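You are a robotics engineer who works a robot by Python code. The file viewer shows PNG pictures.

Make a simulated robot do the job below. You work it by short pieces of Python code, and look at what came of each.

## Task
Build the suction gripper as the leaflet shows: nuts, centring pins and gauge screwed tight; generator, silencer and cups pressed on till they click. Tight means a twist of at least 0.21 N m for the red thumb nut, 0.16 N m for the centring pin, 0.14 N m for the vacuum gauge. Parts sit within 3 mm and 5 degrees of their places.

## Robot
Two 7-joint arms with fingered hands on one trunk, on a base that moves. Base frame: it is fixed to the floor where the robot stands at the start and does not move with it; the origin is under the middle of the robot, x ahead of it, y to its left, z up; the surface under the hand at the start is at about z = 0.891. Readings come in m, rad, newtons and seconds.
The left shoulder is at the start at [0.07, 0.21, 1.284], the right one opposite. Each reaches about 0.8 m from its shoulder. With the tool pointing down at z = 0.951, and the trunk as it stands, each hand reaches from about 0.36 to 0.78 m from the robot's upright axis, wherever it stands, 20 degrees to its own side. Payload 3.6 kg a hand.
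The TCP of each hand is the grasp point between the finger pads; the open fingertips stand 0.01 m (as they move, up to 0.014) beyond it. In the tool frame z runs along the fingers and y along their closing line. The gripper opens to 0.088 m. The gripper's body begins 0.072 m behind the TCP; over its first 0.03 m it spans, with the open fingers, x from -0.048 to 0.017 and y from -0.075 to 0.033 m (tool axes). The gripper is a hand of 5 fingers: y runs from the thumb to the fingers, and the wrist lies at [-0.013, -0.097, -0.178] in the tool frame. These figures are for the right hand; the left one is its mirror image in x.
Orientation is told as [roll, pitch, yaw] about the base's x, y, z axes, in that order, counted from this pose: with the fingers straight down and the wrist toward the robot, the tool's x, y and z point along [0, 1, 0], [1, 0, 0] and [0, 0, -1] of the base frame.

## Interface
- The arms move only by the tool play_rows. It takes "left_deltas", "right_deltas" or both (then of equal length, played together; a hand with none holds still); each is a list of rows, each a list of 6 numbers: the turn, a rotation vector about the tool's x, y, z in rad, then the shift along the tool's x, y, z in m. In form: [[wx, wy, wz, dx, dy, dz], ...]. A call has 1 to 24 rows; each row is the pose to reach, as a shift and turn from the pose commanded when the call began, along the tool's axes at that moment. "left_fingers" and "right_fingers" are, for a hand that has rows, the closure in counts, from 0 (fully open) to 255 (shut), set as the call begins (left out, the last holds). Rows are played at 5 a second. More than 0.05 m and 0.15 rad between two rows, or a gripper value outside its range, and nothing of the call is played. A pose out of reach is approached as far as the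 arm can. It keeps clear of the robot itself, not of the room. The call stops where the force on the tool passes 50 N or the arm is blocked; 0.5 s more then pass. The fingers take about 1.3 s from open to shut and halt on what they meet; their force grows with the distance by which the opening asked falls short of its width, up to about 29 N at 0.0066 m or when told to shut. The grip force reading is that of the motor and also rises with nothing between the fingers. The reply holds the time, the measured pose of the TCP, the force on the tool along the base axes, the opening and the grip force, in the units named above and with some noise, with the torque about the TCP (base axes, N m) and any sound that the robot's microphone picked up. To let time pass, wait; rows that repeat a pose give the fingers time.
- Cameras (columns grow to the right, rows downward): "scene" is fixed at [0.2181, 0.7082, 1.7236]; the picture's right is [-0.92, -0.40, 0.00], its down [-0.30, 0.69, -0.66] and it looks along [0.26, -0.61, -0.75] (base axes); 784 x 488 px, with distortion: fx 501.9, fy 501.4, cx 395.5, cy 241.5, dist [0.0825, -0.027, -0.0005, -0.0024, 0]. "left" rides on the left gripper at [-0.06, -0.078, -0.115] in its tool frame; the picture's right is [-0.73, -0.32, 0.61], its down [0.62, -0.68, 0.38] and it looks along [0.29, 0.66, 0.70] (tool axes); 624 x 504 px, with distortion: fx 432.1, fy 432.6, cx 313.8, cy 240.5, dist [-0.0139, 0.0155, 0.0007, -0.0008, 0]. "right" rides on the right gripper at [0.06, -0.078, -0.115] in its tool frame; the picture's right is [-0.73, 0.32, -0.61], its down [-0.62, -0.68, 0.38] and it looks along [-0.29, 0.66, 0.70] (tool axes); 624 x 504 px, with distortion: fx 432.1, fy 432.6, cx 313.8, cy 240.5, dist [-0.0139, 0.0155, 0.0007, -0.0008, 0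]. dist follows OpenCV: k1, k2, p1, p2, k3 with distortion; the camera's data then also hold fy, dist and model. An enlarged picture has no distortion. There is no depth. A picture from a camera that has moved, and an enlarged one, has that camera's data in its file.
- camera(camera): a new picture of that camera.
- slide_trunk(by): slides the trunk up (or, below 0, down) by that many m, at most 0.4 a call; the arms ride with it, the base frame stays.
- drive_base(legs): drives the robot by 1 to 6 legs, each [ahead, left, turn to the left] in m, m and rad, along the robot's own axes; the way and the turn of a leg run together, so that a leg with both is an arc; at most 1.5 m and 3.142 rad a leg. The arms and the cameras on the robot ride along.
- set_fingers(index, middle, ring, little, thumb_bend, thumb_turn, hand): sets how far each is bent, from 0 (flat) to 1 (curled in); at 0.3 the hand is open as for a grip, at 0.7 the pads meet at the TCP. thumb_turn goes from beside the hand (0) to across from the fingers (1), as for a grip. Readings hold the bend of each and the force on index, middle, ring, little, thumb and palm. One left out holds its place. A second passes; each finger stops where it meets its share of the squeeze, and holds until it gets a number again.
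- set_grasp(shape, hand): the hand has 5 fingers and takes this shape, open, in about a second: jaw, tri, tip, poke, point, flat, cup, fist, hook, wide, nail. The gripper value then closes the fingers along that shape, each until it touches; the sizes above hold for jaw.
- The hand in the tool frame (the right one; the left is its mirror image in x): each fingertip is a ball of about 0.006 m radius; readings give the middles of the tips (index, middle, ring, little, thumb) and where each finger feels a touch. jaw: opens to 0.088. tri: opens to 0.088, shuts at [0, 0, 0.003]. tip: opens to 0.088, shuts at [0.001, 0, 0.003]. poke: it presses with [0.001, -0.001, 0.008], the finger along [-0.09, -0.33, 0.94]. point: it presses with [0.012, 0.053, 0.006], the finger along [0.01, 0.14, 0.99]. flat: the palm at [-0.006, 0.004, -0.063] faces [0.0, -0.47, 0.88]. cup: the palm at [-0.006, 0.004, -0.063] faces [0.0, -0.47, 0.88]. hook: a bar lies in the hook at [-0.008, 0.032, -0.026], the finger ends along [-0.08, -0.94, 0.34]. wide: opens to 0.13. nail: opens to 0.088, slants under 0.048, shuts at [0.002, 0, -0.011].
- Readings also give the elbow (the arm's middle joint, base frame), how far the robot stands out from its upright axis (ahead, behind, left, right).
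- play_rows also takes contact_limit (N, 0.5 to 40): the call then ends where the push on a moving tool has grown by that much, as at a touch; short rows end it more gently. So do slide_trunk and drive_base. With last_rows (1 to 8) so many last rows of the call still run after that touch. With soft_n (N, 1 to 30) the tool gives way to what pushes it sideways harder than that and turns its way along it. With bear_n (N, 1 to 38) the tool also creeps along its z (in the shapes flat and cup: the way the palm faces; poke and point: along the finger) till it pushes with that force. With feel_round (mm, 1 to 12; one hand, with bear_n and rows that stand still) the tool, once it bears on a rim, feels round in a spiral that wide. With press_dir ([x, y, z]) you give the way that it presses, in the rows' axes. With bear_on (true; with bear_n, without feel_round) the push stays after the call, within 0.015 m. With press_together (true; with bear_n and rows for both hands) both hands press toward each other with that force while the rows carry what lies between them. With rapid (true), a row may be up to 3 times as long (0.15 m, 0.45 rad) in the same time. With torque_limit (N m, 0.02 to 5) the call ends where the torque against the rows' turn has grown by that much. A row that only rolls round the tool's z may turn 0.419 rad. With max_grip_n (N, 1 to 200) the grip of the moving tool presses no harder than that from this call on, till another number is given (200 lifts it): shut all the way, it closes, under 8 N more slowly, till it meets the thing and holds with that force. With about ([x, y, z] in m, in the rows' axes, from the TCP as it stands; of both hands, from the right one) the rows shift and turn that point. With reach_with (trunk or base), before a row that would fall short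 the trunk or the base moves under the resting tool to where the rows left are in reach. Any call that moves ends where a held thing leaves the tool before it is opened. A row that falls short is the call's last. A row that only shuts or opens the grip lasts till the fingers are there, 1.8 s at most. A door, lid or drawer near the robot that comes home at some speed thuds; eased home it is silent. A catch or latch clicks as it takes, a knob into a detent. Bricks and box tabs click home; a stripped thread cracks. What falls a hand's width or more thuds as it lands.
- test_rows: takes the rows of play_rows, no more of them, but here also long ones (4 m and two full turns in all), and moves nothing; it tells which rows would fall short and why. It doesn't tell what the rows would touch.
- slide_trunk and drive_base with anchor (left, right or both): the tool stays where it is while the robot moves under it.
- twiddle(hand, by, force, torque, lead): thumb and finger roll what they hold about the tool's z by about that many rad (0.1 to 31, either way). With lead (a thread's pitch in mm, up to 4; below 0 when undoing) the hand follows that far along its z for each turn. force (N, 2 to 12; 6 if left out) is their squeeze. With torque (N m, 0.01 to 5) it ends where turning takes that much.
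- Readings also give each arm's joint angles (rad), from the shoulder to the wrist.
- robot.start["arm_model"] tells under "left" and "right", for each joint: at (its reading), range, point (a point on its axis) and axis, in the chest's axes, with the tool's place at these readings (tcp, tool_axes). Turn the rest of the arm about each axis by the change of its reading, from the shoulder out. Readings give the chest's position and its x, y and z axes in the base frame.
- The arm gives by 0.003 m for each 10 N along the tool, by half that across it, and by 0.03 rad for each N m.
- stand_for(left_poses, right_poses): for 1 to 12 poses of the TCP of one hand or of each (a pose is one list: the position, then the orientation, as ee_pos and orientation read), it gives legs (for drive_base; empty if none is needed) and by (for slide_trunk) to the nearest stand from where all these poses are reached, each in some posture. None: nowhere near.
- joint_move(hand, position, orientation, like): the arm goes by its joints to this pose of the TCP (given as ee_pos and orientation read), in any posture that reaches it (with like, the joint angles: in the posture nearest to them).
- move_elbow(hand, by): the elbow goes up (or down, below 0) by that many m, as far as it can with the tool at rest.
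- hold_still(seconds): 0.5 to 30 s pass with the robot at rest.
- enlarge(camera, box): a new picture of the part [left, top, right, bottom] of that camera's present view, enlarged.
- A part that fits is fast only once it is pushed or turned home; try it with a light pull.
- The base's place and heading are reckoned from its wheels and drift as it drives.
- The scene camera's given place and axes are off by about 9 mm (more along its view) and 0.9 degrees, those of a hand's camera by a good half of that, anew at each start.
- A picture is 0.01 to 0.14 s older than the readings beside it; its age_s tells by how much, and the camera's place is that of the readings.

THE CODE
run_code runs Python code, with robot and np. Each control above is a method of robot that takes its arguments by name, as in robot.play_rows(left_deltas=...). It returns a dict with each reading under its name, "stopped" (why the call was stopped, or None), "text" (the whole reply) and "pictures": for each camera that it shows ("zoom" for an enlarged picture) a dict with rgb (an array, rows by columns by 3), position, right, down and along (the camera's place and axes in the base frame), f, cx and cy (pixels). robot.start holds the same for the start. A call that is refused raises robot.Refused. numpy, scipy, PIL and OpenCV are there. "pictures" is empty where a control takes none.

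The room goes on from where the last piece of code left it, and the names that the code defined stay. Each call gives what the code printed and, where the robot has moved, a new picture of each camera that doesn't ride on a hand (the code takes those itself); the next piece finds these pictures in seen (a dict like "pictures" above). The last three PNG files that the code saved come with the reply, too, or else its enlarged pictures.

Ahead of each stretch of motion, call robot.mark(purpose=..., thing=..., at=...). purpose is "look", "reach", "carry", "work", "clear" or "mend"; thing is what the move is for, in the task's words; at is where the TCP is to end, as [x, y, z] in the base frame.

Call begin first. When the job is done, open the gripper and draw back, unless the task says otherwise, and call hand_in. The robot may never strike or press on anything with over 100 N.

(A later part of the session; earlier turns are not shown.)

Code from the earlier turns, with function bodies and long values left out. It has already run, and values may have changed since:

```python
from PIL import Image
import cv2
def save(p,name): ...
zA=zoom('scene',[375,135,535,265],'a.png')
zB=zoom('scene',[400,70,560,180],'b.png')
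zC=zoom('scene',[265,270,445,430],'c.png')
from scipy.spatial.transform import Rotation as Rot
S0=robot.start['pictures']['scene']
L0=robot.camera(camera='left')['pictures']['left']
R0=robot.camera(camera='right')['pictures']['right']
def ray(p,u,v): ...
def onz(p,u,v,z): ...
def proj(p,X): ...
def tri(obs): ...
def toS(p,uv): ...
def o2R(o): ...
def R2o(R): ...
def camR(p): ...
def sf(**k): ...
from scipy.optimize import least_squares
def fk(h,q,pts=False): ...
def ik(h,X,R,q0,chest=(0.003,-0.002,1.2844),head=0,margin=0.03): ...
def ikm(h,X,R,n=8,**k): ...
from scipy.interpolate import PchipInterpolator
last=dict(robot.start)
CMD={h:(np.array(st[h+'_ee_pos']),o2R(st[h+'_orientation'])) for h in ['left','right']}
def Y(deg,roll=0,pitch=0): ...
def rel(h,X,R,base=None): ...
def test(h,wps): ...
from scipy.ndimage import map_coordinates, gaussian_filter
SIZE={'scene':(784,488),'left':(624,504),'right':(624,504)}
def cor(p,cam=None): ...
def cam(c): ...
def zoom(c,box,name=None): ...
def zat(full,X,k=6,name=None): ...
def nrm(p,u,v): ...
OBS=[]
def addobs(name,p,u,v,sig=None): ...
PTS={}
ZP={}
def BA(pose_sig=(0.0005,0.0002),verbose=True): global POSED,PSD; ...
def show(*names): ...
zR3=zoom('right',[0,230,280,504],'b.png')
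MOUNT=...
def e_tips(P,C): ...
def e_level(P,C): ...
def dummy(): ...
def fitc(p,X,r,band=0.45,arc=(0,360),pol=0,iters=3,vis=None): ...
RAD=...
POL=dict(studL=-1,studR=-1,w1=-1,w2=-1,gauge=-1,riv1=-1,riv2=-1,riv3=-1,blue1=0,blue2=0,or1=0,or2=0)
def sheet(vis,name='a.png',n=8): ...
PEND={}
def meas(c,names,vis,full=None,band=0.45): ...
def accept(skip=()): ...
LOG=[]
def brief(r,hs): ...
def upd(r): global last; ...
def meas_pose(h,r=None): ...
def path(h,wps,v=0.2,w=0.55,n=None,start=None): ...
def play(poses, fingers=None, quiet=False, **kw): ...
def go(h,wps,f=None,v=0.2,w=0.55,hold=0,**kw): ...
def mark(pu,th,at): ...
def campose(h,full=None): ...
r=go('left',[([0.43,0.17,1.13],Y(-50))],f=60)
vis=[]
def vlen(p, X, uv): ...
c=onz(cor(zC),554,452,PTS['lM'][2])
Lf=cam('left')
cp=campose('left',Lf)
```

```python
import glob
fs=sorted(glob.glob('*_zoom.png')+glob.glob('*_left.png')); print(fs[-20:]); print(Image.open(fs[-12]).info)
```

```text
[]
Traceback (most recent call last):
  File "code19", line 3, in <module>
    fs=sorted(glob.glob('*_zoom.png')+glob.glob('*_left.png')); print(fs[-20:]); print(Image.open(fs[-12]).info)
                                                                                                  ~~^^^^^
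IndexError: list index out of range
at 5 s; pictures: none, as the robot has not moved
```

```python
def coarse(p,X,r,pol,S=0.008,arc=(0,360)):
    q=cor(p); res=max(r/25,0.0002); n=int((S+r*1.3)/res)+2; g=np.arange(-n,n+1)*res
    GX,GY=np.meshgrid(g,g); P=np.c_[X[0]+GX.ravel(),X[1]+GY.ravel(),np.full(GX.size,X[2])]; uv=proj(q,P)
    im=gaussian_filter(p['rgb'].astype(float),(1,1,0))
    o=np.stack([map_coordinates(im[...,k],[uv[:,1],uv[:,0]],order=1,mode='nearest').reshape(GX.shape) for k in range(3)],-1)
    o=gaussian_filter(o,(1.2,1.2,0)); gy,gx=np.gradient(o,axis=(0,1)); m=int(S/res); sc=np.zeros((2*m+1,2*m+1))
    for th in np.radians(np.linspace(arc[0],arc[1],48,endpoint=False)):
        dx,dy=int(round(r*np.cos(th)/res)),int(round(r*np.sin(th)/res))
        sl=(slice(n+dy-m,n+dy+m+1),slice(n+dx-m,n+dx+m+1)); G=gx[sl]*np.cos(th)+gy[sl]*np.sin(th)
        sc+=np.sqrt(np.linalg.norm(G,axis=2) if pol==0 else np.clip(pol*G.sum(2),0,None))
    j,i=np.unravel_index(sc.argmax(),sc.shape); return np.array([X[0]+(i-m)*res,X[1]+(j-m)*res,X[2]])
def circ(z,X,r,pol=1,S=0.007,vis=None,label='',arc=(0,360),band=None):
    X0=coarse(z,np.array(X,float),r,pol,S,arc) if S>0 else X
    out=fitc(z,X0,r,band=band or min(0.25,0.0015/r),pol=pol,vis=vis,arc=arc)
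    if vis is not None: cv2.putText(vis[-1],z['cam'][0]+' '+label,(1,11),0,0.42,(255,255,0),1)
    return out
def meas(c,names,vis,full=None,S=0.007):
    full=full or cam(c); W,H=SIZE[c]
    for n in names:
        u,v=proj(cor(full),PTS[n])[0]
        if not(8<u<W-8 and 8<v<H-8): print(n,'out',end=' | '); continue
        rp=(RAD[n]+S)*full['f']/np.linalg.norm(PTS[n]-full['position'])
        z=zat(full,PTS[n],k=min(6,H/(3*rp)))
        X,r,uv,res=circ(z,PTS[n],RAD[n],POL.get(n,1),S,vis,n)
        good=res<0.00016 and abs(r-RAD[n])<0.0005
        print(c[0],n,'d',((X-PTS[n])[:2]*1e3).round(1),'r %.2f res %.2f'%(r*1e3,res*1e3),'' if good else 'BAD',end=' | ')
        if good: PEND[(c,n)]=(z,uv)
    print()
PEND.clear(); old=vis; vis=[]
midpid=[o[2] for o in OBS if o[0]=='bL' and o[1]=='left'][0]
for t,(n,r) in zip(old[:5],[('bBig',5.68),('bSmall',4.19),('bL',3.98),('w1',10.24),('w2',11.82)]):
    o=[o for o in OBS if o[0]==n and o[2]==midpid][0]
    q=dict(position=o[3],right=o[4][:,0],down=o[4][:,1],along=o[4][:,2],f=1,cx=0,cy=0,cam='left')
    X=onz(cor(q),*o[5],PTS[n][2]); a=np.linspace(0,6.283,24)
    hw=np.abs(proj(cor(q),X+np.c_[np.cos(a),np.sin(a),0*a]*r*1e-3)-o[5]).max()*1.7; f=60/hw
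    m=((t[...,0]>250)&(t[...,1]<5)).astype(np.uint8)
    q.update(f=f,cx=60-f*o[5][0],cy=60-f*o[5][1],rgb=cv2.inpaint(t,m,2,cv2.INPAINT_TELEA))
    X2,r2,uv,res=circ(q,X,RAD[n],POL.get(n,1),0.012,vis,n); print(n,(X2-X)*1e3,r2,res)
    addobs(n,q,*uv,sig=0.2/432)
BA()
meas('left',['bL','sM','sN','lM','lN'],vis,Lf,S=0.01); sheet(vis,'b.png',n=10)
```

```text
bBig [-2.0174  6.5897  0.    ] 0.005171591061126261 3.0278353312375352e-05
bSmall [-1.951   6.8361  0.    ] 0.0036217726970658505 3.852910946093146e-05
bL [-1.9381  3.5579  0.    ] 0.004318492564203626 2.3973407679745914e-05
w1 [-1.8679  3.7065  0.    ] 0.011704313356046388 0.00011047603964984588
w2 [-2.5644  4.4054  0.    ] 0.011664216425138894 0.00014312363122512273
scene [-3.8 -3.3 -0.3 -2.4  1.8  3. ] +- [1.7 2.3 2.1 2.7 2.  3. ]
left [-5.6 -4.5 -0.9  3.   2.8  6.1] +- [1.9 2.  2.  1.  0.9 1.4]
right [ 0.8  7.5 -4.   0.6 -3.8 -4.8] +- [2.8 2.7 2.1 1.2 1.1 1.7]
n 73 rms 0.38 worst [('leafB', 'scene', np.float64(1.4)), ('leafB', 'left', np.float64(1.1)), ('ksF', 'right', np.float64(0.7)), ('st2', 'scene', np.float64(0.7))] pose dev [0.04 0.07 0.03 0.03 0.05 0.02]
l bL d [1.8 0.6] r 4.29 res 0.08  | l sM d [ 1.7 -0. ] r 4.92 res 0.04  | l sN d [2. 0.] r 6.51 res 0.05  | l lM d [ 1.8 -0.4] r 4.78 res 0.02  | l lN d [ 2.2 -0.5] r 6.39 res 0.03  |
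at 5 s; pictures: b.png
```

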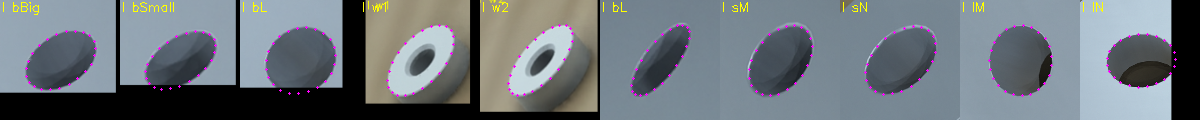

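```python
accept(); BA(); show('bBig','bSmall','bL','bR','studL','studR','lF','lM','lN','sF','sM','sN','w1')
print({k[1:]:(v*1e3).round(2) for k,v in POSED.items()})
a=zoom('left',[360,80,480,180],'a.png'); b=zat(S0,PTS['studL']-[0,0,0.03],6,'b.png')
```

```text
scene [-2.7 -1.5  1.9 -4.9  2.3  6.4] +- [1.4 2.  1.8 2.1 1.7 1.9]
left [-4.  -3.7  1.1  2.6  2.7  6.7] +- [1.8 1.7 1.6 0.9 0.9 1. ]
right [-0.4  7.6 -2.2  0.4 -3.9 -4.8] +- [2.6 2.5 1.9 1.2 1.  1.6]
n 78 rms 0.46 worst [('leafB', 'scene', np.float64(1.6)), ('leafB', 'left', np.float64(1.2)), ('lN', 'scene', np.float64(1.0)), ('sF', 'scene', np.float64(0.8))] pose dev [0.21 0.24 0.05 0.13 0.09 0.14]
bBig [ 0.4489 -0.0431  0.9638] [0.6 0.7 1. ]
bSmall [ 0.4486 -0.1028  0.9637] [0.7 0.8 1. ]
bL [0.4498 0.0907 0.9637] [0.5 0.6 1. ]
bR [ 0.4479 -0.2365  0.9637] [0.9 1.2 1. ]
studL [0.4496 0.0261 1.0102] [0.6 0.8 1.2]
studR [ 0.4484 -0.1725  1.0102] [0.8 0.8 1.2]
lF [0.5509 0.3846 0.9144] [0.7 0.6 1.1]
lM [0.4517 0.3851 0.9144] [0.7 0.6 1.1]
lN [0.3526 0.3857 0.9143] [0.8 0.8 1.1]
sF [0.5153 0.2504 0.9144] [0.6 0.5 1.1]
sM [0.4509 0.2505 0.9144] [0.6 0.7 1.1]
sN [0.3865 0.251  0.9143] [0.7 0.8 1.1]
w1 [ 0.7162 -0.2071  0.8929] [0.9 0.9 1.3]
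{(np.float64(0.3265), np.float64(-0.1322), np.float64(1.3826)): array([-0.24,  0.2 , -0.08,  0.1 ,  0.12, -0.08]), (np.float64(0.3314), np.float64(0.1934), np.float64(1.2445)): array([-0.1 , -0.41,  0.05, -0.24,  0.01,  0.23]), (np.float64(0.3846), np.float64(0.4634), np.float64(1.1151)): array([ 0.32,  0.11,  0.04,  0.08, -0.12, -0.14]), (np.float64(0.2825), np.float64(-0.381), np.float64(1.3214)): array([ 0.01,  0.07, -0.02,  0.01, -0.02, -0.01])}
at 5 s; pictures: a.png, b.png
```

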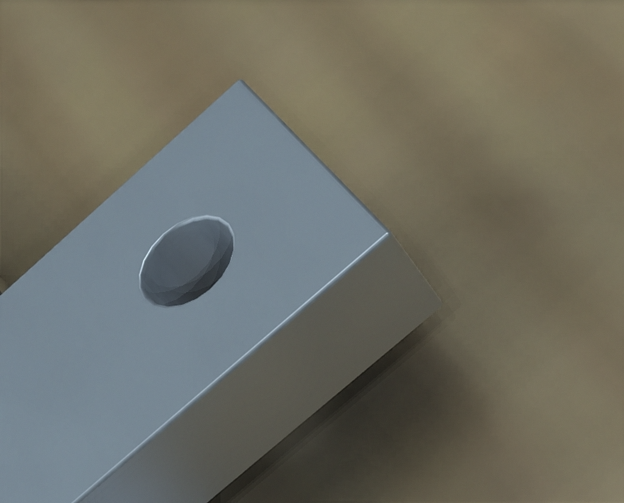

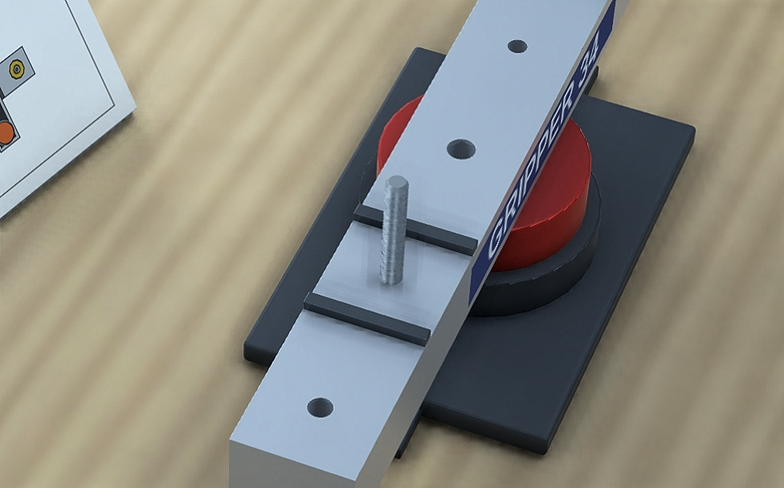

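```python
c1=onz(cor(a),388,233,PTS['sN'][2]); c2=onz(cor(a),241,79,PTS['sN'][2]); print(c1,c2,'thick',c1[2]-vlen(a,c1,(444,305)))
zb=PTS['bL'][2]
for uv0,uv1 in [((304,307),(305,298)),((424,345),(425,336)),((353,220),(354,212)),((471,255),(472,246))]:
    c=onz(cor(b),*uv0,zb); print(c,'rib h',vlen(b,c,uv1)-zb)
for uv in [(311,291),(430,329),(359,205),(477,240)]: print(onz(cor(b),*uv,zb+0.004))
c=onz(cor(b),230,440,zb); print('beam corners',c,onz(cor(b),356,481,zb))
c=onz(cor(b),391,281,zb); print('stud base',c,vlen(b,c,(397,182)))
```

```text
[0.3674 0.2707 0.9143] [0.367  0.2321 0.9143] thick 0.01586258616454539
[0.4717 0.0506 0.9637] rib h 0.00450116499852804
[0.4279 0.0509 0.9637] rib h 0.0045130649465766615
[0.4715 0.0052 0.9637] rib h 0.003986488902518848
[0.4277 0.005  0.9637] rib h 0.004482619673142119
[0.471  0.0462 0.9677]
[0.4275 0.0468 0.9677]
[0.4709 0.0013 0.9677]
[0.4271 0.0012 0.9677]
beam corners [0.4716 0.1154 0.9637] [0.4272 0.1155 0.9637]
stud base [0.4487 0.0275 0.9637] 1.0114245095672356
at 5 s; pictures: none, as the robot has not moved
```

```python
def sync(h):
    CMD[h]=campose(h); return CMD[h]
def yawof(a,b): d=PTS[a]-PTS[b]; return np.degrees(np.arctan2(d[1],d[0]))
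print('bar yaw',yawof('lF','lN'),yawof('sF','sN'),'beam',yawof('bL','bR')-90)
sync('left')
G=PTS['lM']+[-0.004,0,-0.0015]
mark('reach','long cross bar',G)
go('left',[(G,Y(-90+yawof('lF','lN')))],v=0.1)
Lf=cam('left'); save(Lf,'a.png'); cp=campose('left',Lf); print(G,cp[0],np.degrees(R2o(cp[1])))
vis=[]; meas('left',['lM','lN','sM','sN'],vis,Lf); sheet(vis,'b.png',n=4)
```

```text
bar yaw -0.32538723778982465 -0.23798977516739753 beam -0.33010884063479295
t 7.0 stopped: None
 left pos [0.4494 0.3853 0.9114] ori [ -0.2   0.3 -90.1] F [-0.1, 0.2, 0.4] T [-0.02, -0.02, -0.03] open 0.0678 grip 0.1 ff [0.1, 0.1, 0.0, 0.0, 0.0, 0.1]
  > left joints allow a turn about the tool's z of: [1.047, -0.873]
[0.4477 0.3851 0.9129] [0.4496 0.3857 0.9127] [ -0.1554   0.259  -90.1249]
l lM d [-1.   2.6] r 4.71 res 0.02  | l lN d [0.6 2.5] r 6.29 res 0.02  | l sM d [-0.7  4.3] r 4.80 res 0.04  | l sN d [0.2 4.3] r 6.39 res 0.06  |
at 7 s; pictures: scene, a.png, b.png
```

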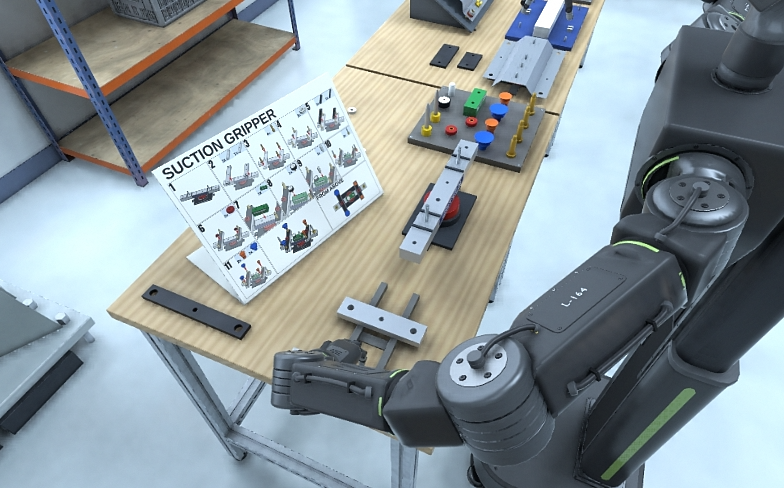

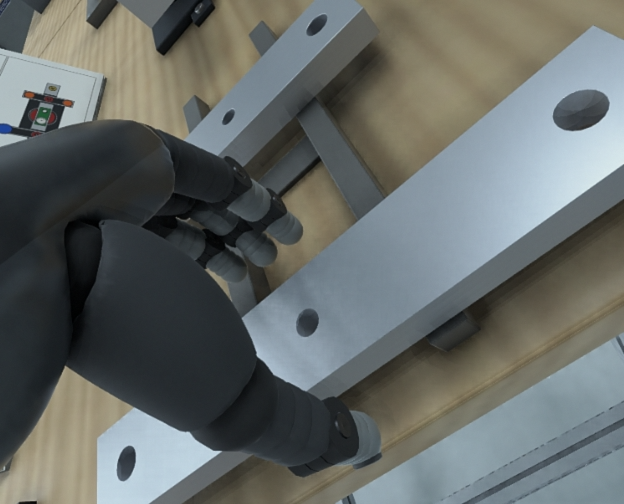

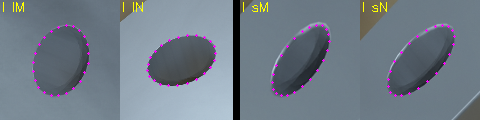

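```python
for r in [robot.start]+LOG: print(r['right_ee_pos'],r['right_orientation'],r['chest position'],r['chest axes'][2],r['robot x, y, heading'])
print(campose('right',R0)[0],R2o(campose('right',R0)[1])); cp=campose('right'); print(cp[0],R2o(cp[1]))
for r in [robot.start]+LOG:
    x,R=fk('left',r['left_joint angles']); C=np.array(r['chest axes']).T
    print(C@x+r['chest position']-np.array(r['left_ee_pos']), Rot.from_matrix(C@R@o2R(r['left_orientation']).T).as_rotvec())
accept()
for ps in [(0.0005,0.0002),(0.002,0.001)]:
    BA(ps); show('lM','bL','w1'); print(np.array(list(POSED.values()))*1e3)
dummy()
```

```text
[0.3603, -0.4411, 1.2063] [0.002, 0.003, 0.003] [0.0029, -0.0019, 1.2844] [0.0016, -0.0018, 1.0] [0.0021, 0.0018, 0.001]
[0.3604, -0.4426, 1.2069] [0.002, 0.003, 0.003] [0.0017, -0.0012, 1.2842] [0.0014, -0.0005, 1.0] [0.0021, 0.0018, 0.001]
[0.3598, -0.4407, 1.2086] [0.002, 0.003, 0.003] [0.0009, 0.0002, 1.2853] [0.0013, 0.0001, 1.0] [0.0021, 0.0018, 0.001]
[0.3603, -0.4409, 1.2083] [0.002, 0.003, 0.003] [0.0014, -0.0005, 1.2861] [0.0017, -0.0001, 1.0] [0.0021, 0.0018, 0.001]
[ 0.3605 -0.4405  1.2061] [0.0022 0.0016 0.0026]
[ 0.3603 -0.44    1.2076] [-0.0007  0.0029  0.0019]
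[-0.0016  0.003   0.0007] [-0.0034 -0.0013  0.0013]
[-0.002   0.0019 -0.0008] [-0.0028 -0.0012 -0.0001]
[-0.0031  0.0024  0.001 ] [-0.0011 -0.0002 -0.001 ]
[-0.0025  0.0017  0.001 ] [-0.0015 -0.0015  0.0027]
scene [-4.7  0.   0.9 -5.5  0.6  1.6] +- [1.3 2.  1.7 2.1 1.6 1.7]
left [-6.2 -1.4  2.   2.5  1.6  4.7] +- [1.6 1.5 1.5 0.8 0.8 1. ]
right [-4.1  9.9 -3.3  0.3 -3.5 -5.9] +- [2.5 2.4 1.8 1.2 1.  1.6]
n 82 rms 0.52 worst [('sF', 'scene', np.float64(1.7)), ('leafB', 'scene', np.float64(1.3)), ('bBig', 'scene', np.float64(1.2)), ('leafB', 'left', np.float64(1.1))] pose dev [0.26 0.33 0.08 0.28 0.25 0.19]
lM [0.451  0.3861 0.9135] [0.7 0.6 1.1]
bL [0.4488 0.0902 0.963 ] [0.5 0.6 1. ]
w1 [ 0.7163 -0.209   0.8908] [0.9 0.8 1.2]
[[-0.181   0.1423 -0.125   0.1209  0.0952 -0.0589]
 [-0.0974 -0.5487  0.0043 -0.2608  0.054   0.3015]
 [-0.2193  0.4556  0.0318  0.4311  0.2843 -0.2803]
 [ 0.4868 -0.1293  0.1096 -0.345  -0.4579  0.04  ]
 [-0.0676  0.109  -0.0205  0.0335  0.0234 -0.0207]]
scene [-4.1 -2.1  0.6 -3.5  1.   1.3] +- [1.7 2.5 2.1 2.5 2.  2.8]
left [-4.4 -3.3  0.   3.2  2.2  4.9] +- [2.2 2.2 2.1 1.  1.  1.5]
right [-0.9  8.  -3.1  0.3 -3.6 -5.7] +- [3.2 3.3 2.7 1.2 1.1 2.1]
n 82 rms 0.34 worst [('leafB', 'scene', np.float64(1.3)), ('leafB', 'left', np.float64(1.0)), ('st2', 'scene', np.float64(0.7)), ('st3', 'scene', np.float64(0.6))] pose dev [0.39 0.9  0.34 0.57 0.62 0.5 ]
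lM [0.4504 0.3862 0.914 ] [1.1 1.2 1.3]
bL [0.4489 0.0905 0.964 ] [0.9 0.9 1.2]
w1 [ 0.7163 -0.2077  0.8927] [1.5 1.3 1.4]
[[ 0.012  -1.0532  0.0215 -0.0142  0.6964  0.1755]
 [-0.6494 -0.5329 -0.1187 -0.6318  0.005   0.7937]
 [ 0.5332 -0.5345 -0.3639  0.5437  0.1703 -0.5879]
 [-0.0579  0.8931  0.5407 -0.8497 -1.1824 -0.2584]
 [-0.2208  1.252  -0.3523  0.4852 -0.0696 -0.4295]]
at 7 s; pictures: d.png
```

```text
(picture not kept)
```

```python
vis=[]; meas('right',['w1','w2','ksM','riv1','genL','genR','nut1','nut2','or1','or2','gauge'],vis)
accept(); BA((0.002,0.001)); print({k:(v*1e3).round(2) for k,v in POSED.items() if k[0]=='right'}.values())
play({'left':[CMD['left']]*2},fingers={'left':255})
print(last['left_fingertips'])
Lf=cam('left'); save(Lf,'a.png'); cp=campose('left',Lf); print(cp[0],np.degrees(R2o(cp[1])))
vis=[]; meas('left',['lM','lN','lF','sM','sN'],vis,Lf); PEND.clear()
```

```text
r w1 d [-0.7 -1.2] r 11.85 res 0.05  | r w2 d [-0.7 -1.2] r 11.84 res 0.08  | r ksM d [-0.8 -1.2] r 4.80 res 0.11  | r riv1 d [-0.4 -1. ] r 3.42 res 0.06  | r genL d [-0.1 -1. ] r 4.46 res 0.03  | r genR d [-0.1 -1.1] r 4.36 res 0.04  | r nut1 d [-0.2 -1. ] r 4.52 res 0.03  | r nut2 d [-0.2 -1. ] r 4.53 res 0.04  | r or1 d [-0.2 -0.9] r 16.86 res 0.02  | r or2 d [-0.2 -1.1] r 16.84 res 0.02  | r gauge d [-0.2 -1. ] r 15.44 res 0.02  | 
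scene [-4.  -2.1  0.5 -3.5  1.   1.1] +- [1.6 2.4 2.  2.5 2.  2.8]
left [-4.3 -3.2 -0.   3.2  2.1  4.9] +- [2.2 2.2 2.1 1.  1.  1.5]
right [-0.4  7.8 -2.7  0.3 -3.6 -5.9] +- [3.  3.  2.3 1.2 1.1 2. ]
n 93 rms 0.32 worst [('leafB', 'scene', np.float64(1.2)), ('leafB', 'left', np.float64(1.0)), ('st2', 'scene', np.float64(0.7)), ('blue1', 'scene', np.float64(0.6))] pose dev [0.53 0.87 0.48 0.57 0.56 0.45]
dict_values([array([-0.78,  1.44, -0.82,  0.7 , -0.07, -0.41]), array([ 0.63, -0.23,  0.5 , -0.24, -0.02, -0.03])])
t 9.3 stopped: None
 left pos [0.4491 0.3855 0.9114] ori [ -0.2   0.2 -90.1] F [-0.1, -0.3, 0.4] T [-0.01, 0.02, -0.03] open 0.0276 grip 28.7 ff [14.9, 8.9, 3.7, 0.0, 26.9, 0.0]
  > left joints allow a turn about the tool's z of: [1.047, -0.873]
  > left_mean force: [-0.05, -0.22, 0.01]
  > left_touch: [[-0.0042, 0.0202, 0.0037], [0.0099, 0.019, 0.0031], [0.0231, 0.0174, 0.0015], -, [-0.0009, -0.0209, 0.0035]]
[[-0.0042, 0.0229, 0.0039], [0.0103, 0.0226, 0.0032], [0.0219, 0.0212, 0.0001], [0.0359, 0.0183, -0.0106], [-0.0023, -0.0233, 0.0029]]
[0.4493 0.3859 0.9127] [ -0.1171   0.2325 -90.1936]
l lM d [-0.3  1.6] r 4.76 res 0.02  | l lN d [ 0.8 -5.2] r 6.36 res 0.03  | l lF d [-1.4  8.4] r 6.33 res 0.03  | l sM d [-0.   2.5] r 4.86 res 0.05  | l sN d [0.5 2.5] r 6.46 res 0.06  |
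at 9 s; pictures: scene, a.png
```

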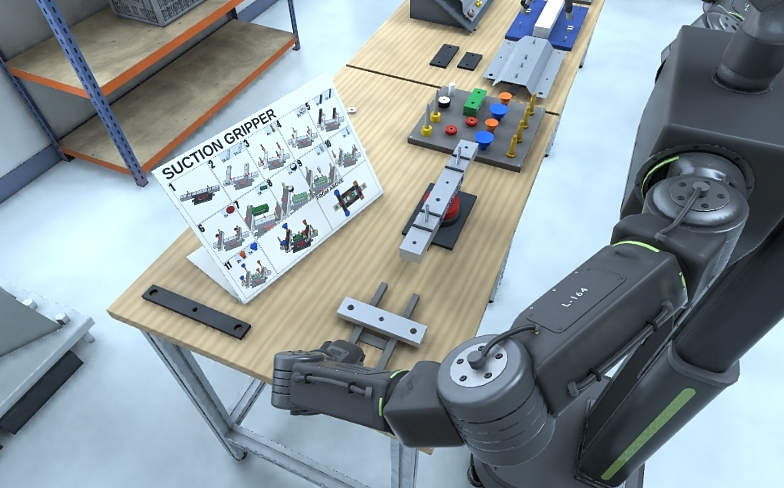

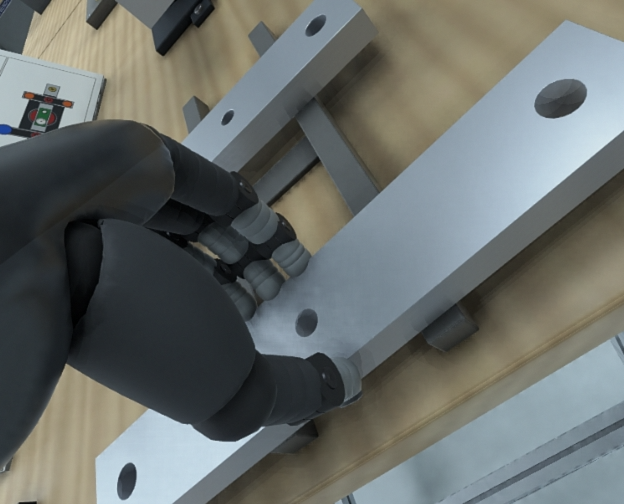

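```python
PS=(0.001,0.0007)
CMD['left']=campose('left'); t0,R0_=CMD['left']
inh=R0_.T@(PTS['lM']+[-0.0003,0,0]-t0); print(inh)
Rt=Y(-94.1); H=np.r_[PTS['studL'][:2],1.036]-Rt@inh
mark('carry','long cross bar',H-[0,0,0.055])
go('left',[(t0+[0,-0.003,0.04],R0_),(t0+[0,-0.12,0.125],Y(-91.5)),(H+[0,0.05,0.008],Rt),(H,Rt)],hold=1)
Lf=cam('left'); save(Lf,'a.png'); cp=campose('left',Lf); print(H,cp[0],np.degrees(R2o(cp[1])))
```

```text
[ 0.0008 -0.0004 -0.0013]
t 10.5 stopped: stopped in row 5 (left hand): the held thing left the tool; the commanded pose is now the measured one
 left pos [0.4484 0.3689 0.9777] ori [ -0.1   0.5 -90.5] F [-0.3, -0.3, 0.2] T [-0.03, 0.0, 0.01] open 0.0074 grip 28.8 ff [0.0, 0.0, 0.0, 0.0, 0.0, 0.0]
  > left joints allow a turn about the tool's z of: [0.873, -1.047]
  > stopped in row 5 (left hand): the held thing left the tool; the commanded pose is now the measured one
[0.4479 0.0252 1.0347] [0.4498 0.3708 0.9778] [  0.1748   0.5008 -90.5042]
at 11 s; pictures: scene, a.png
```

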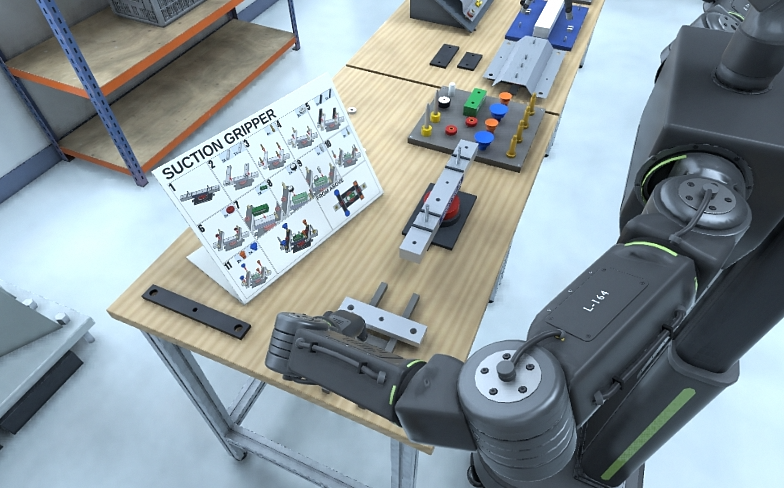

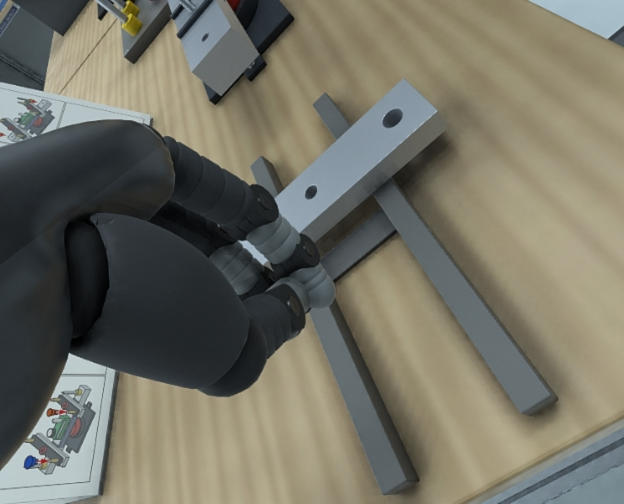

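```python
print(last['text'])
r=upd(robot.hold_still(seconds=1.0)); brief(r,['left'])
zoom('scene',[200,280,520,488],'a.png'); save(cam('left'),'b.png')
```

```text
t: 10.5
left_ee_pos: [0.4484, 0.3689, 0.9777]
left_orientation: [-0.001, 0.008, -1.58]
left_ft_force: [-0.3, -0.3, 0.2]
left_wrist_torque: [-0.03, 0.0, 0.01]
left_opening: 0.0074
left_grasp_force: 28.8
left_shape: jaw
left_bend: [0.71, 0.72, 0.67, 0.7, 0.71, 1.0]
left_finger forces: [0.0, 0.0, 0.0, 0.0, 0.0, 0.0]
left_fingertips: [[-0.0076, 0.0042, 0.0007], [0.0088, 0.0034, 0.0001], [0.0234, 0.0117, -0.0025], [0.0364, 0.0079, -0.0107], [-0.0014, 0.0078, -0.0054]]
left_joint angles: [1.555, 1.248, -1.967, 1.466, 2.313, -1.124, -1.67]
left_elbow: [0.1928, 0.4922, 1.2721]
right_ee_pos: [0.361, -0.4411, 1.2079]
right_orientation: [0.002, 0.003, 0.003]
right_ft_force: [0.5, 0.6, 0.1]
right_wrist_torque: [-0.02, -0.01, 0.02]
right_opening: 0.0876
right_grasp_force: 0.2
right_shape: jaw
right_bend: [0.3, 0.3, 0.3, 0.3, 0.3, 0.97]
right_finger forces: [0.0, 0.0, 0.0, 0.0, 0.0, 0.1]
right_fingertips: [[0.0049, 0.0493, 0.002], [-0.0086, 0.05, 0.0033], [-0.0224, 0.0491, 0.0], [-0.0363, 0.0481, -0.0159], [-0.0004, -0.0506, 0.0012]]
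right_joint angles: [-1.119, 1.244, 1.592, 2.19, 1.529, -1.403, 0.297]
right_elbow: [0.004, -0.5108, 1.2572]
left joints allow a turn about the tool's z of: [0.873, -1.047]
trunk travel left (down, up): [-0.822, 0.118]
robot x, y, heading: [0.0021, 0.0017, 0.001]
stands out: [0.503, 0.267, 0.558, 0.568]
chest position: [0.0017, 0.0, 1.2862]
chest axes: [[1.0, 0.0001, -0.002], [-0.0001, 1.0, -0.0004], [0.002, 0.0004, 1.0]]
stopped in row 5 (left hand): the held thing left the tool; the commanded pose is now the measured one
t 12.5 stopped: None
 left pos [0.448  0.3694 0.9775] ori [  0.1   0.5 -90.4] F [0.4, -0.7, -0.5] T [0.0, 0.01, -0.01] open 0.0000 grip 29.7 ff [0.0, 0.1, 0.1, 0.1, 0.0, 0.0]
  > heard: thud
  > left_mean force: [0.07, 0.16, 0.05]
at 12 s; pictures: scene, a.png, b.png
```

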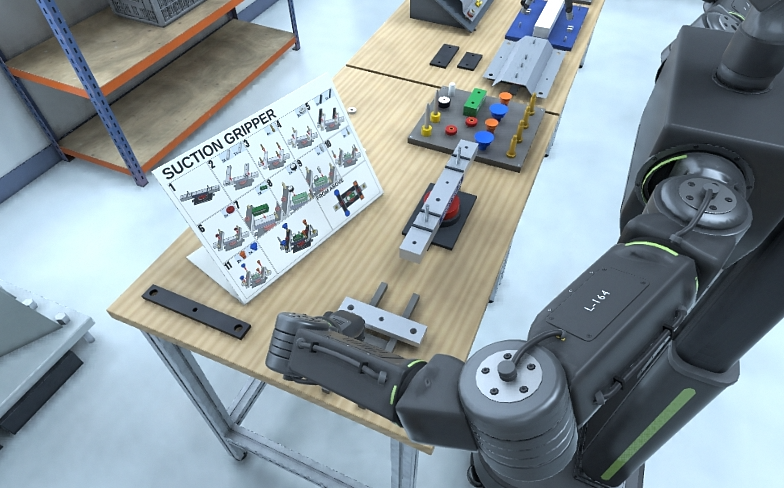

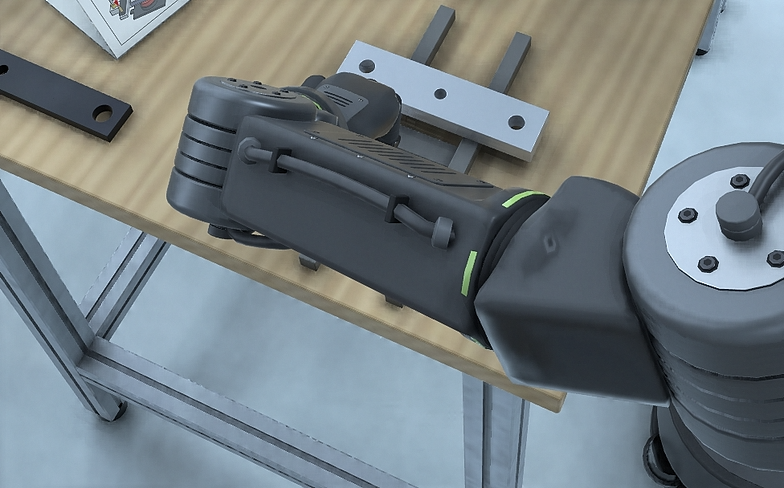

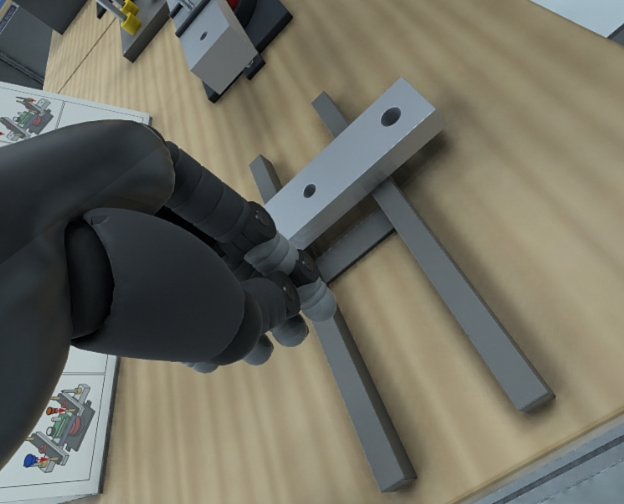

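```python
def vcam(h,X,R):
    t,Rm=MOUNT[h]; C=R@Rm; q=dict(L0 if h=='left' else R0); q.update(position=np.array(X)+R@t,right=C[:,0],down=C[:,1],along=C[:,2]); return q
for X,R in [([0.38,0.62,1.1],Y(0)),([0.33,0.62,1.1],Y(30)),([0.3,0.58,1.1],Y(60)),([0.4,0.7,1.1],Y(-90,roll=30)),([0.42,0.7,1.1],Y(-45,roll=20))]:
    q=vcam('left',X,R); print(X,np.degrees(R2o(R)),[onz(q,u,v,0)[:2].round(2) for u,v in [(320,100),(620,100),(620,500),(390,500),(330,300)]])
CMD['left']=meas_pose('left')
test('left',[([0.42,0.5,1.06],Y(-50)),([0.38,0.6,1.1],Y(0)),([0.33,0.62,1.1],Y(30)),([0.3,0.58,1.1],Y(60))])
dummy()
```

```text
[0.38, 0.62, 1.1] [0. 0. 0.] [array([2.13, 0.72]), array([1.09, 0.04]), array([0.32, 0.69]), array([0.53, 1.19]), array([1.17, 1.11])]
[0.33, 0.62, 1.1] [ 0.  0. 30.] [array([1.8 , 1.58]), array([1.24, 0.47]), array([0.24, 0.65]), array([0.17, 1.18]), array([0.77, 1.44])]
[0.3, 0.58, 1.1] [ 0.  0. 60.] [array([1.09, 2.15]), array([1.16, 0.9 ]), array([0.21, 0.56]), array([-0.12,  0.99]), array([0.27, 1.51])]
[0.4, 0.7, 1.1] [ 30.   0. -90.] [array([ 1.19, -1.43]), array([0.43, 0.08]), array([1.15, 0.76]), array([2.11, 0.42]), array([ 1.92, -0.53])]
[0.42, 0.7, 1.1] [ 20.   0. -45.] [array([ 2.15, -0.29]), array([0.75, 0.14]), array([0.72, 1.09]), array([1.41, 1.4 ]), array([1.88, 0.74])]
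every row is in reach
left fingertips at the last pose, as now bent (base frame): [[0.306, 0.579, 1.098], [0.293, 0.586, 1.097], [0.281, 0.593, 1.1], [0.271, 0.602, 1.11], [0.305, 0.589, 1.103]]
at 12 s; pictures: scene, d.png
```

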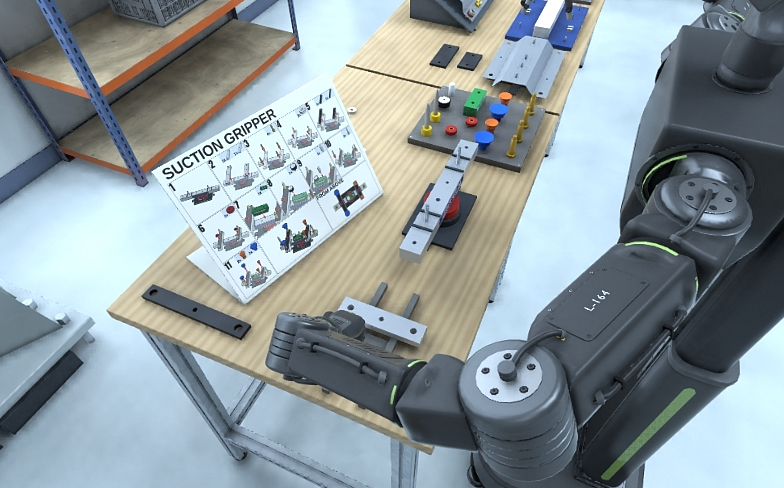

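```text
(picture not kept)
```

```python
mark('mend','long cross bar',[0.33,0.61,1.1])
go('left',[([0.42,0.5,1.06],Y(-50)),([0.33,0.61,1.1],Y(20))],f=0)
Lf=cam('left'); save(Lf,'a.png')
```

```text
t 17.6 stopped: None
 left pos [0.3295 0.6111 1.1   ] ori [ 0.1 -0.1 20.2] F [-0.2, -0.1, -0.6] T [-0.01, -0.02, 0.01] open 0.0869 grip 0.0 ff [0.1, 0.0, 0.0, 0.0, 0.0, 0.1]
  > left joints allow a turn about the tool's z of: [1.047, -1.047]
at 18 s; pictures: scene, a.png
```

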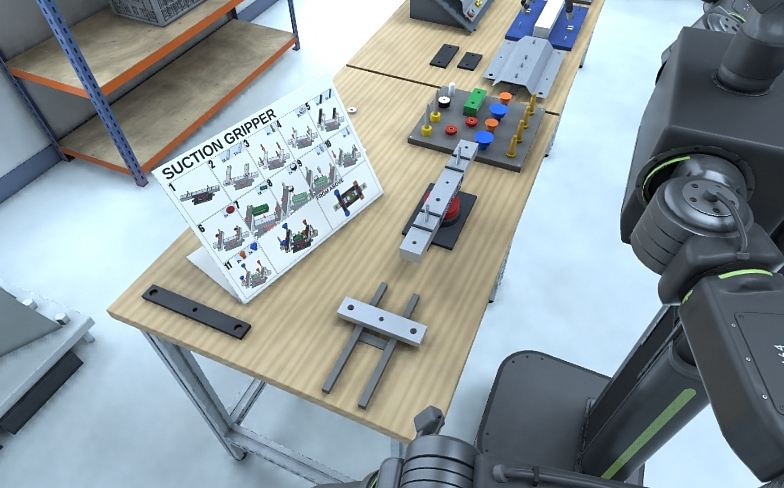

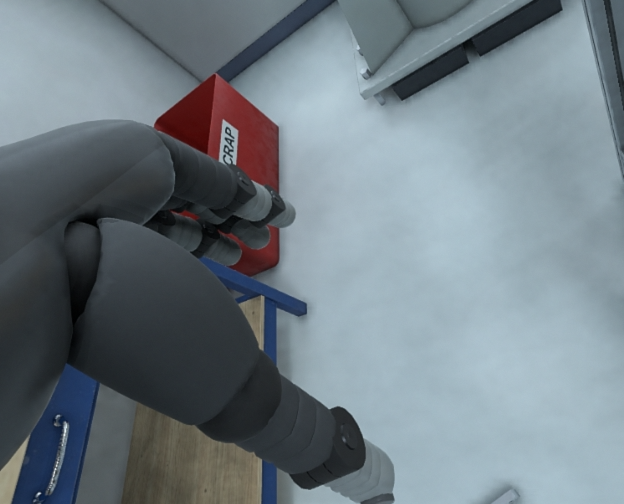

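```python
a=zoom('left',[450,420,554,504],'a.png')
for uv in [(505,495),(305,312),(278,500),(278,265),(620,175),(360,95)]: print(uv,onz(cor(Lf),*uv,0.0))
```

```text
(505, 495) [0.265  0.8893 0.    ]
(305, 312) [0.8833 1.462  0.    ]
(278, 500) [0.283  1.6022 0.    ]
(278, 265) [1.13   1.5948 0.    ]
(620, 175) [0.966  0.3994 0.    ]
(360, 95) [1.8044 1.1036 0.    ]
at 18 s; pictures: a.png
```

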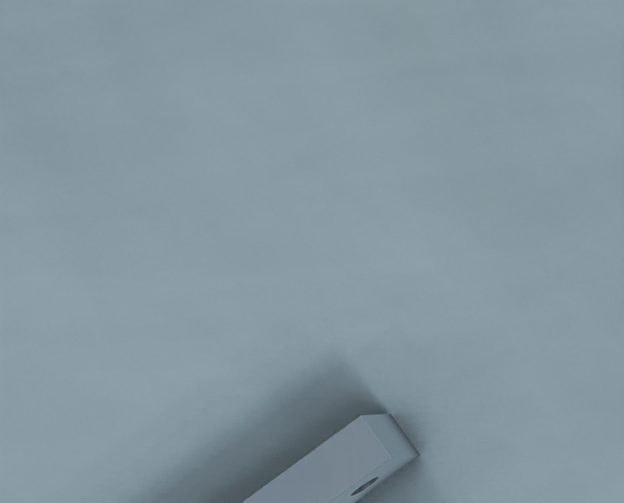

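```python
A=cor(a)
e0=onz(A,388,413,0); print(e0,vlen(a,e0,(360,415)))
p1,p2,p3,p4=[onz(A,*uv,0.038) for uv in [(360,415),(243,502),(392,460),(335,502)]]
print(p1,p2,p3,p4,np.linalg.norm(p1-p3)); d=(p2-p1)/np.linalg.norm(p2-p1); print(d,np.degrees(np.arctan2(d[1],d[0])))
BC=(p1+p3)/2+0.118*d; print('centre',BC)
for z in [0.1,0.2,0.7,0.8]: print(z,onz(cor(Lf),270,500,z),onz(cor(Lf),55,460,z),onz(cor(Lf),25,440,z))
ang=np.arctan2(d[1],d[0])-np.pi/2
sf(left_poses=[[BC[0],BC[1],0.012,0,0,ang],[BC[0],BC[1],0.12,0,0,ang]])
sf(right_poses=[[BC[0],BC[1],0.012,0,0,ang],[BC[0],BC[1],0.12,0,0,ang]])
print(last['left_elbow'],last['left_joint angles'],last['stands out'])
dummy()
```

```text
[0.2758 0.864  0.    ] 0.0375158020741706
[0.2757 0.8639 0.038 ] [0.2492 0.9154 0.038 ] [0.2607 0.8563 0.038 ] [0.248  0.8809 0.038 ] 0.016867605764244398
[-0.4574  0.8893  0.    ] 117.21898424943583
centre [0.2142 0.965  0.038 ]
0.1 [0.2838 1.5451 0.1   ] [0.5087 2.9673 0.1   ] [0.6416 3.3747 0.1   ]
0.2 [0.2832 1.4533 0.2   ] [0.4878 2.7473 0.2   ] [0.6088 3.1179 0.2   ]
0.7 [0.2805 0.9947 0.7   ] [0.3837 1.6472 0.7   ] [0.4447 1.8341 0.7   ]
0.8 [0.28  0.903 0.8  ] [0.3628 1.4272 0.8   ] [0.4119 1.5774 0.8   ]
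legs: [[0.0, 0.375, 0.0]]
by: -0.8
legs: [[-0.15, 0.75, 0.0], [0.0, 0.0, 0.262]]
by: -0.8
[-0.0444, 0.4974, 1.2804] [1.6, 2.044, -1.607, 1.824, 1.456, -0.923, 0.166] [0.424, 0.267, 0.669, 0.569]
at 18 s; pictures: scene, d.png
```

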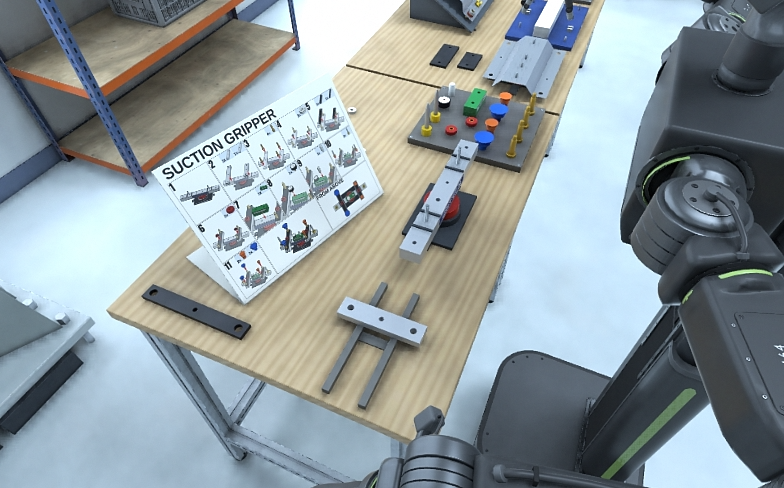

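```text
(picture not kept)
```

```python
for X,R in [([0.2,0.6,1.1],Y(90)),([0.15,0.6,1.1],Y(110)),([0.15,0.6,1.1],Rot.from_euler('y',25,degrees=True).as_matrix()@Y(90)),([0.15,0.6,1.1],Rot.from_euler('y',30,degrees=True).as_matrix()@Rot.from_euler('x',-20,degrees=True).as_matrix()@Y(70)),([0.2,0.6,1.1],Rot.from_euler('y',45,degrees=True).as_matrix()@Y(20)),([0.2,0.6,1.1],Rot.from_euler('y',40,degrees=True).as_matrix()@Y(50))]:
    q=vcam('left',X,R); print(X,np.degrees(R2o(R)),[onz(q,u,v,0)[:2].round(2) for u,v in [(250,0),(620,0),(620,500),(390,500),(330,300)]])
    test('left',[(X,R)])
dummy()
```

```text
[0.2, 0.6, 1.1] [ 0.  0. 90.] [array([0.1 , 3.89]), array([1.03, 1.6 ]), array([0.13, 0.54]), array([-0.37,  0.75]), array([-0.29,  1.39])]
every row is in reach
left fingertips at the last pose, as now bent (base frame): [[0.205, 0.649, 1.097], [0.191, 0.65, 1.097], [0.177, 0.65, 1.1], [0.164, 0.649, 1.116], [0.2, 0.55, 1.099]]
[0.15, 0.6, 1.1] [  0.   0. 110.] [array([-1.06,  3.66]), array([0.58, 1.82]), array([0.1 , 0.52]), array([-0.43,  0.54]), array([-0.58,  1.18])]
every row is in reach
left fingertips at the last pose, as now bent (base frame): [[0.138, 0.647, 1.097], [0.125, 0.644, 1.097], [0.111, 0.639, 1.1], [0.099, 0.633, 1.116], [0.167, 0.553, 1.099]]
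[0.15, 0.6, 1.1] [25.  0. 90.] [array([-0.49,  4.35]), array([0.4 , 1.41]), array([-0.46,  0.54]), array([-1.27,  0.84]), array([-1.12,  1.7 ])]
every row is in reach
left fingertips at the last pose, as now bent (base frame): [[0.153, 0.649, 1.095], [0.141, 0.65, 1.101], [0.129, 0.65, 1.109], [0.124, 0.649, 1.129], [0.15, 0.55, 1.099]]
[0.15, 0.6, 1.1] [24.3641 26.7017 81.2759] [array([0.12, 1.84]), array([0.41, 0.75]), array([-0.62,  0.1 ]), array([-1.29,  0.53]), array([-0.71,  1.09])]
every row is in reach
left fingertips at the last pose, as now bent (base frame): [[0.16, 0.64, 1.073], [0.148, 0.646, 1.078], [0.137, 0.651, 1.086], [0.133, 0.66, 1.104], [0.143, 0.555, 1.121]]
[0.2, 0.6, 1.1] [18.8817 41.6411 27.2363] [array([0.78, 1.03]), array([0.27, 0.27]), array([-1.03,  0.7 ]), array([-0.98,  1.47]), array([-0.14,  1.28])]
every row is in reach
left fingertips at the last pose, as now bent (base frame): [[0.232, 0.612, 1.064], [0.229, 0.625, 1.067], [0.228, 0.639, 1.072], [0.235, 0.651, 1.087], [0.166, 0.583, 1.132]]
[0.2, 0.6, 1.1] [32.7324 24.4045 57.2676] [array([0.69, 1.92]), array([0.41, 0.73]), array([-0.89,  0.64]), array([-1.46,  1.46]), array([-0.52,  1.69])]
every row is in reach
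left fingertips at the last pose, as now bent (base frame): [[0.225, 0.634, 1.075], [0.218, 0.644, 1.081], [0.211, 0.653, 1.09], [0.213, 0.661, 1.109], [0.175, 0.561, 1.12]]
at 18 s; pictures: scene, d.png
```

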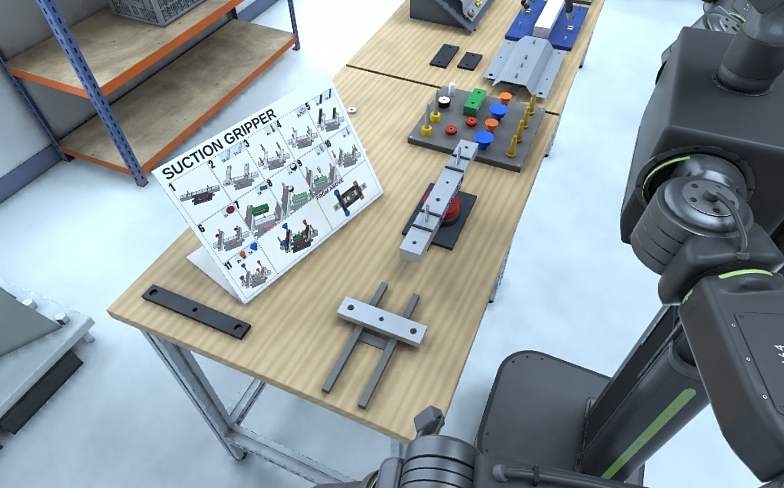

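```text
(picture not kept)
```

```python
Rl=Rot.from_euler('y',30,degrees=True).as_matrix()@Rot.from_euler('x',-18,degrees=True).as_matrix()@Y(55)
mark('mend','long cross bar',[0.22,0.58,1.1])
go('left',[([0.22,0.58,1.1],Rl)])
Lf=cam('left'); im=Lf['rgb'].copy()
for x in np.arange(-0.8,0.61,0.2):
    for y in np.arange(0,1.61,0.2):
        u=proj(cor(Lf),[x,y,0])[0]
        if 0<u[0]<624 and 0<u[1]<504: cv2.circle(im,(int(u[0]),int(u[1])),2,(255,0,0),-1); cv2.putText(im,'%.1f,%.1f'%(x,y),(int(u[0])+3,int(u[1])),0,0.33,(200,0,0),1)
Image.fromarray(im).save('a.png'); b=zat(Lf,BC,3.5,'b.png')
```

```text
t 20.0 stopped: None
 left pos [0.2211 0.5797 1.099 ] ori [17.4 30.4 64.7] F [-0.2, 0.2, 0.4] T [0.0, 0.02, 0.0] open 0.0869 grip 0.1 ff [0.1, 0.0, 0.0, 0.0, 0.0, 0.0]
  > left joints allow a turn about the tool's z of: [1.396, -1.571]
at 20 s; pictures: scene, a.png, b.png
```

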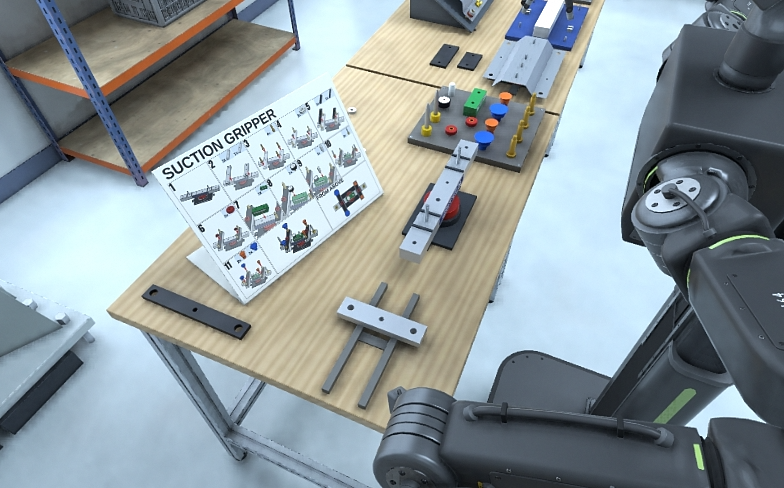

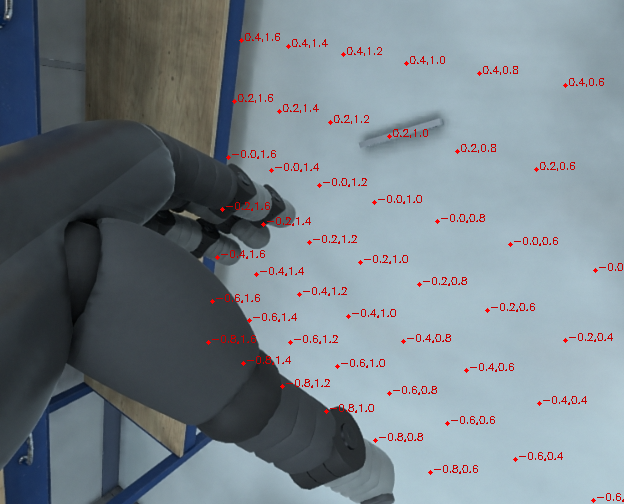

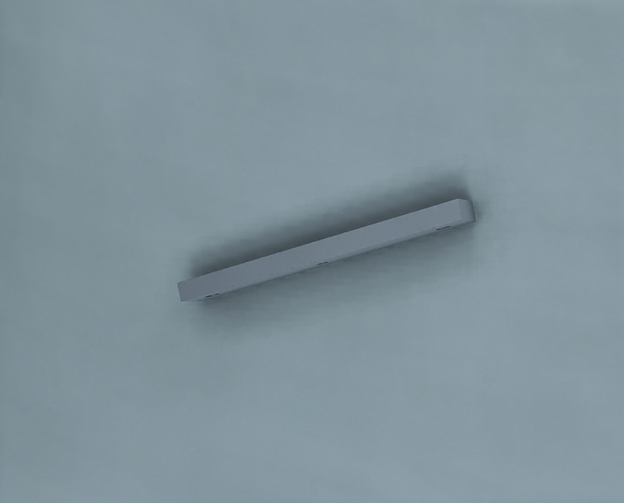

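```python
B=cor(b); e=[onz(B,*uv,0.038) for uv in [(178,284),(181,300),(458,199),(463,222)]]
BC=np.mean(e,0); d=(e[0]+e[1]-e[2]-e[3]); BA_=np.degrees(np.arctan2(d[1],d[0])); print(BC,BA_,np.linalg.norm(d)/2)
X=np.array([BC[0]+0.25,BC[1]-0.58,1.04]); yw=BA_-90
r=robot.test_rows(left_deltas=[rel('left',x,Y(yw)) for x in [X,X*[1,1,0]+[0,0,0.9],X*[1,1,0]+[0,0,0.79]]]); print(r['text'])
if 'every row' in r['text']:
    mark('mend','long cross bar',[BC[0],BC[1],0.04])
    go('left',[(X,Y(yw))])
    r=upd(robot.drive_base(legs=[[-0.25,0.58,0.0]])); brief(r,['left','right']); print(r['robot x, y, heading'],r['stands out'],r['right_elbow'])
    Lf=cam('left'); save(Lf,'a.png')
```

```text
[0.2133 0.9638 0.038 ] 116.57273258610488 0.2406847950031331
every row is in reach
left fingertips at the last pose, as now bent (base frame): [[0.511, 0.402, 0.787], [0.505, 0.415, 0.787], [0.499, 0.427, 0.79], [0.492, 0.439, 0.806], [0.42, 0.362, 0.789]]
t 23.0 stopped: None
 left pos [0.4655 0.3847 1.0386] ori [ 0.1 -0.2 26.5] F [-1.4, 0.9, 0.0] T [0.02, -0.04, 0.02] open 0.0869 grip 0.1 ff [0.0, 0.0, 0.1, 0.0, 0.0, 0.0]
  > left joints allow a turn about the tool's z of: [1.92, -0.175]
t 26.8 stopped: None
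 left pos [0.218  0.9615 1.0396] ori [ 0.1 -0.2 26.6] F [-0.9, -0.3, -0.4] T [0.01, 0.02, -0.01] open 0.0869 grip 0.1 ff [0.0, 0.1, 0.1, 0.0, 0.0, 0.0]
 right pos [0.1138 0.1343 1.2066] ori [0.2 0.3 0.2] F [1.1, 0.2, 0.0] T [0.04, 0.02, -0.03] open 0.0876 grip 0.0 ff [0.0, 0.0, 0.1, 0.1, 0.1, 0.0]
[-0.2474, 0.5742, 0.002] [0.522, 0.267, 0.578, 0.57] [-0.2389, 0.0686, 1.2556]
at 27 s; pictures: scene, a.png
```

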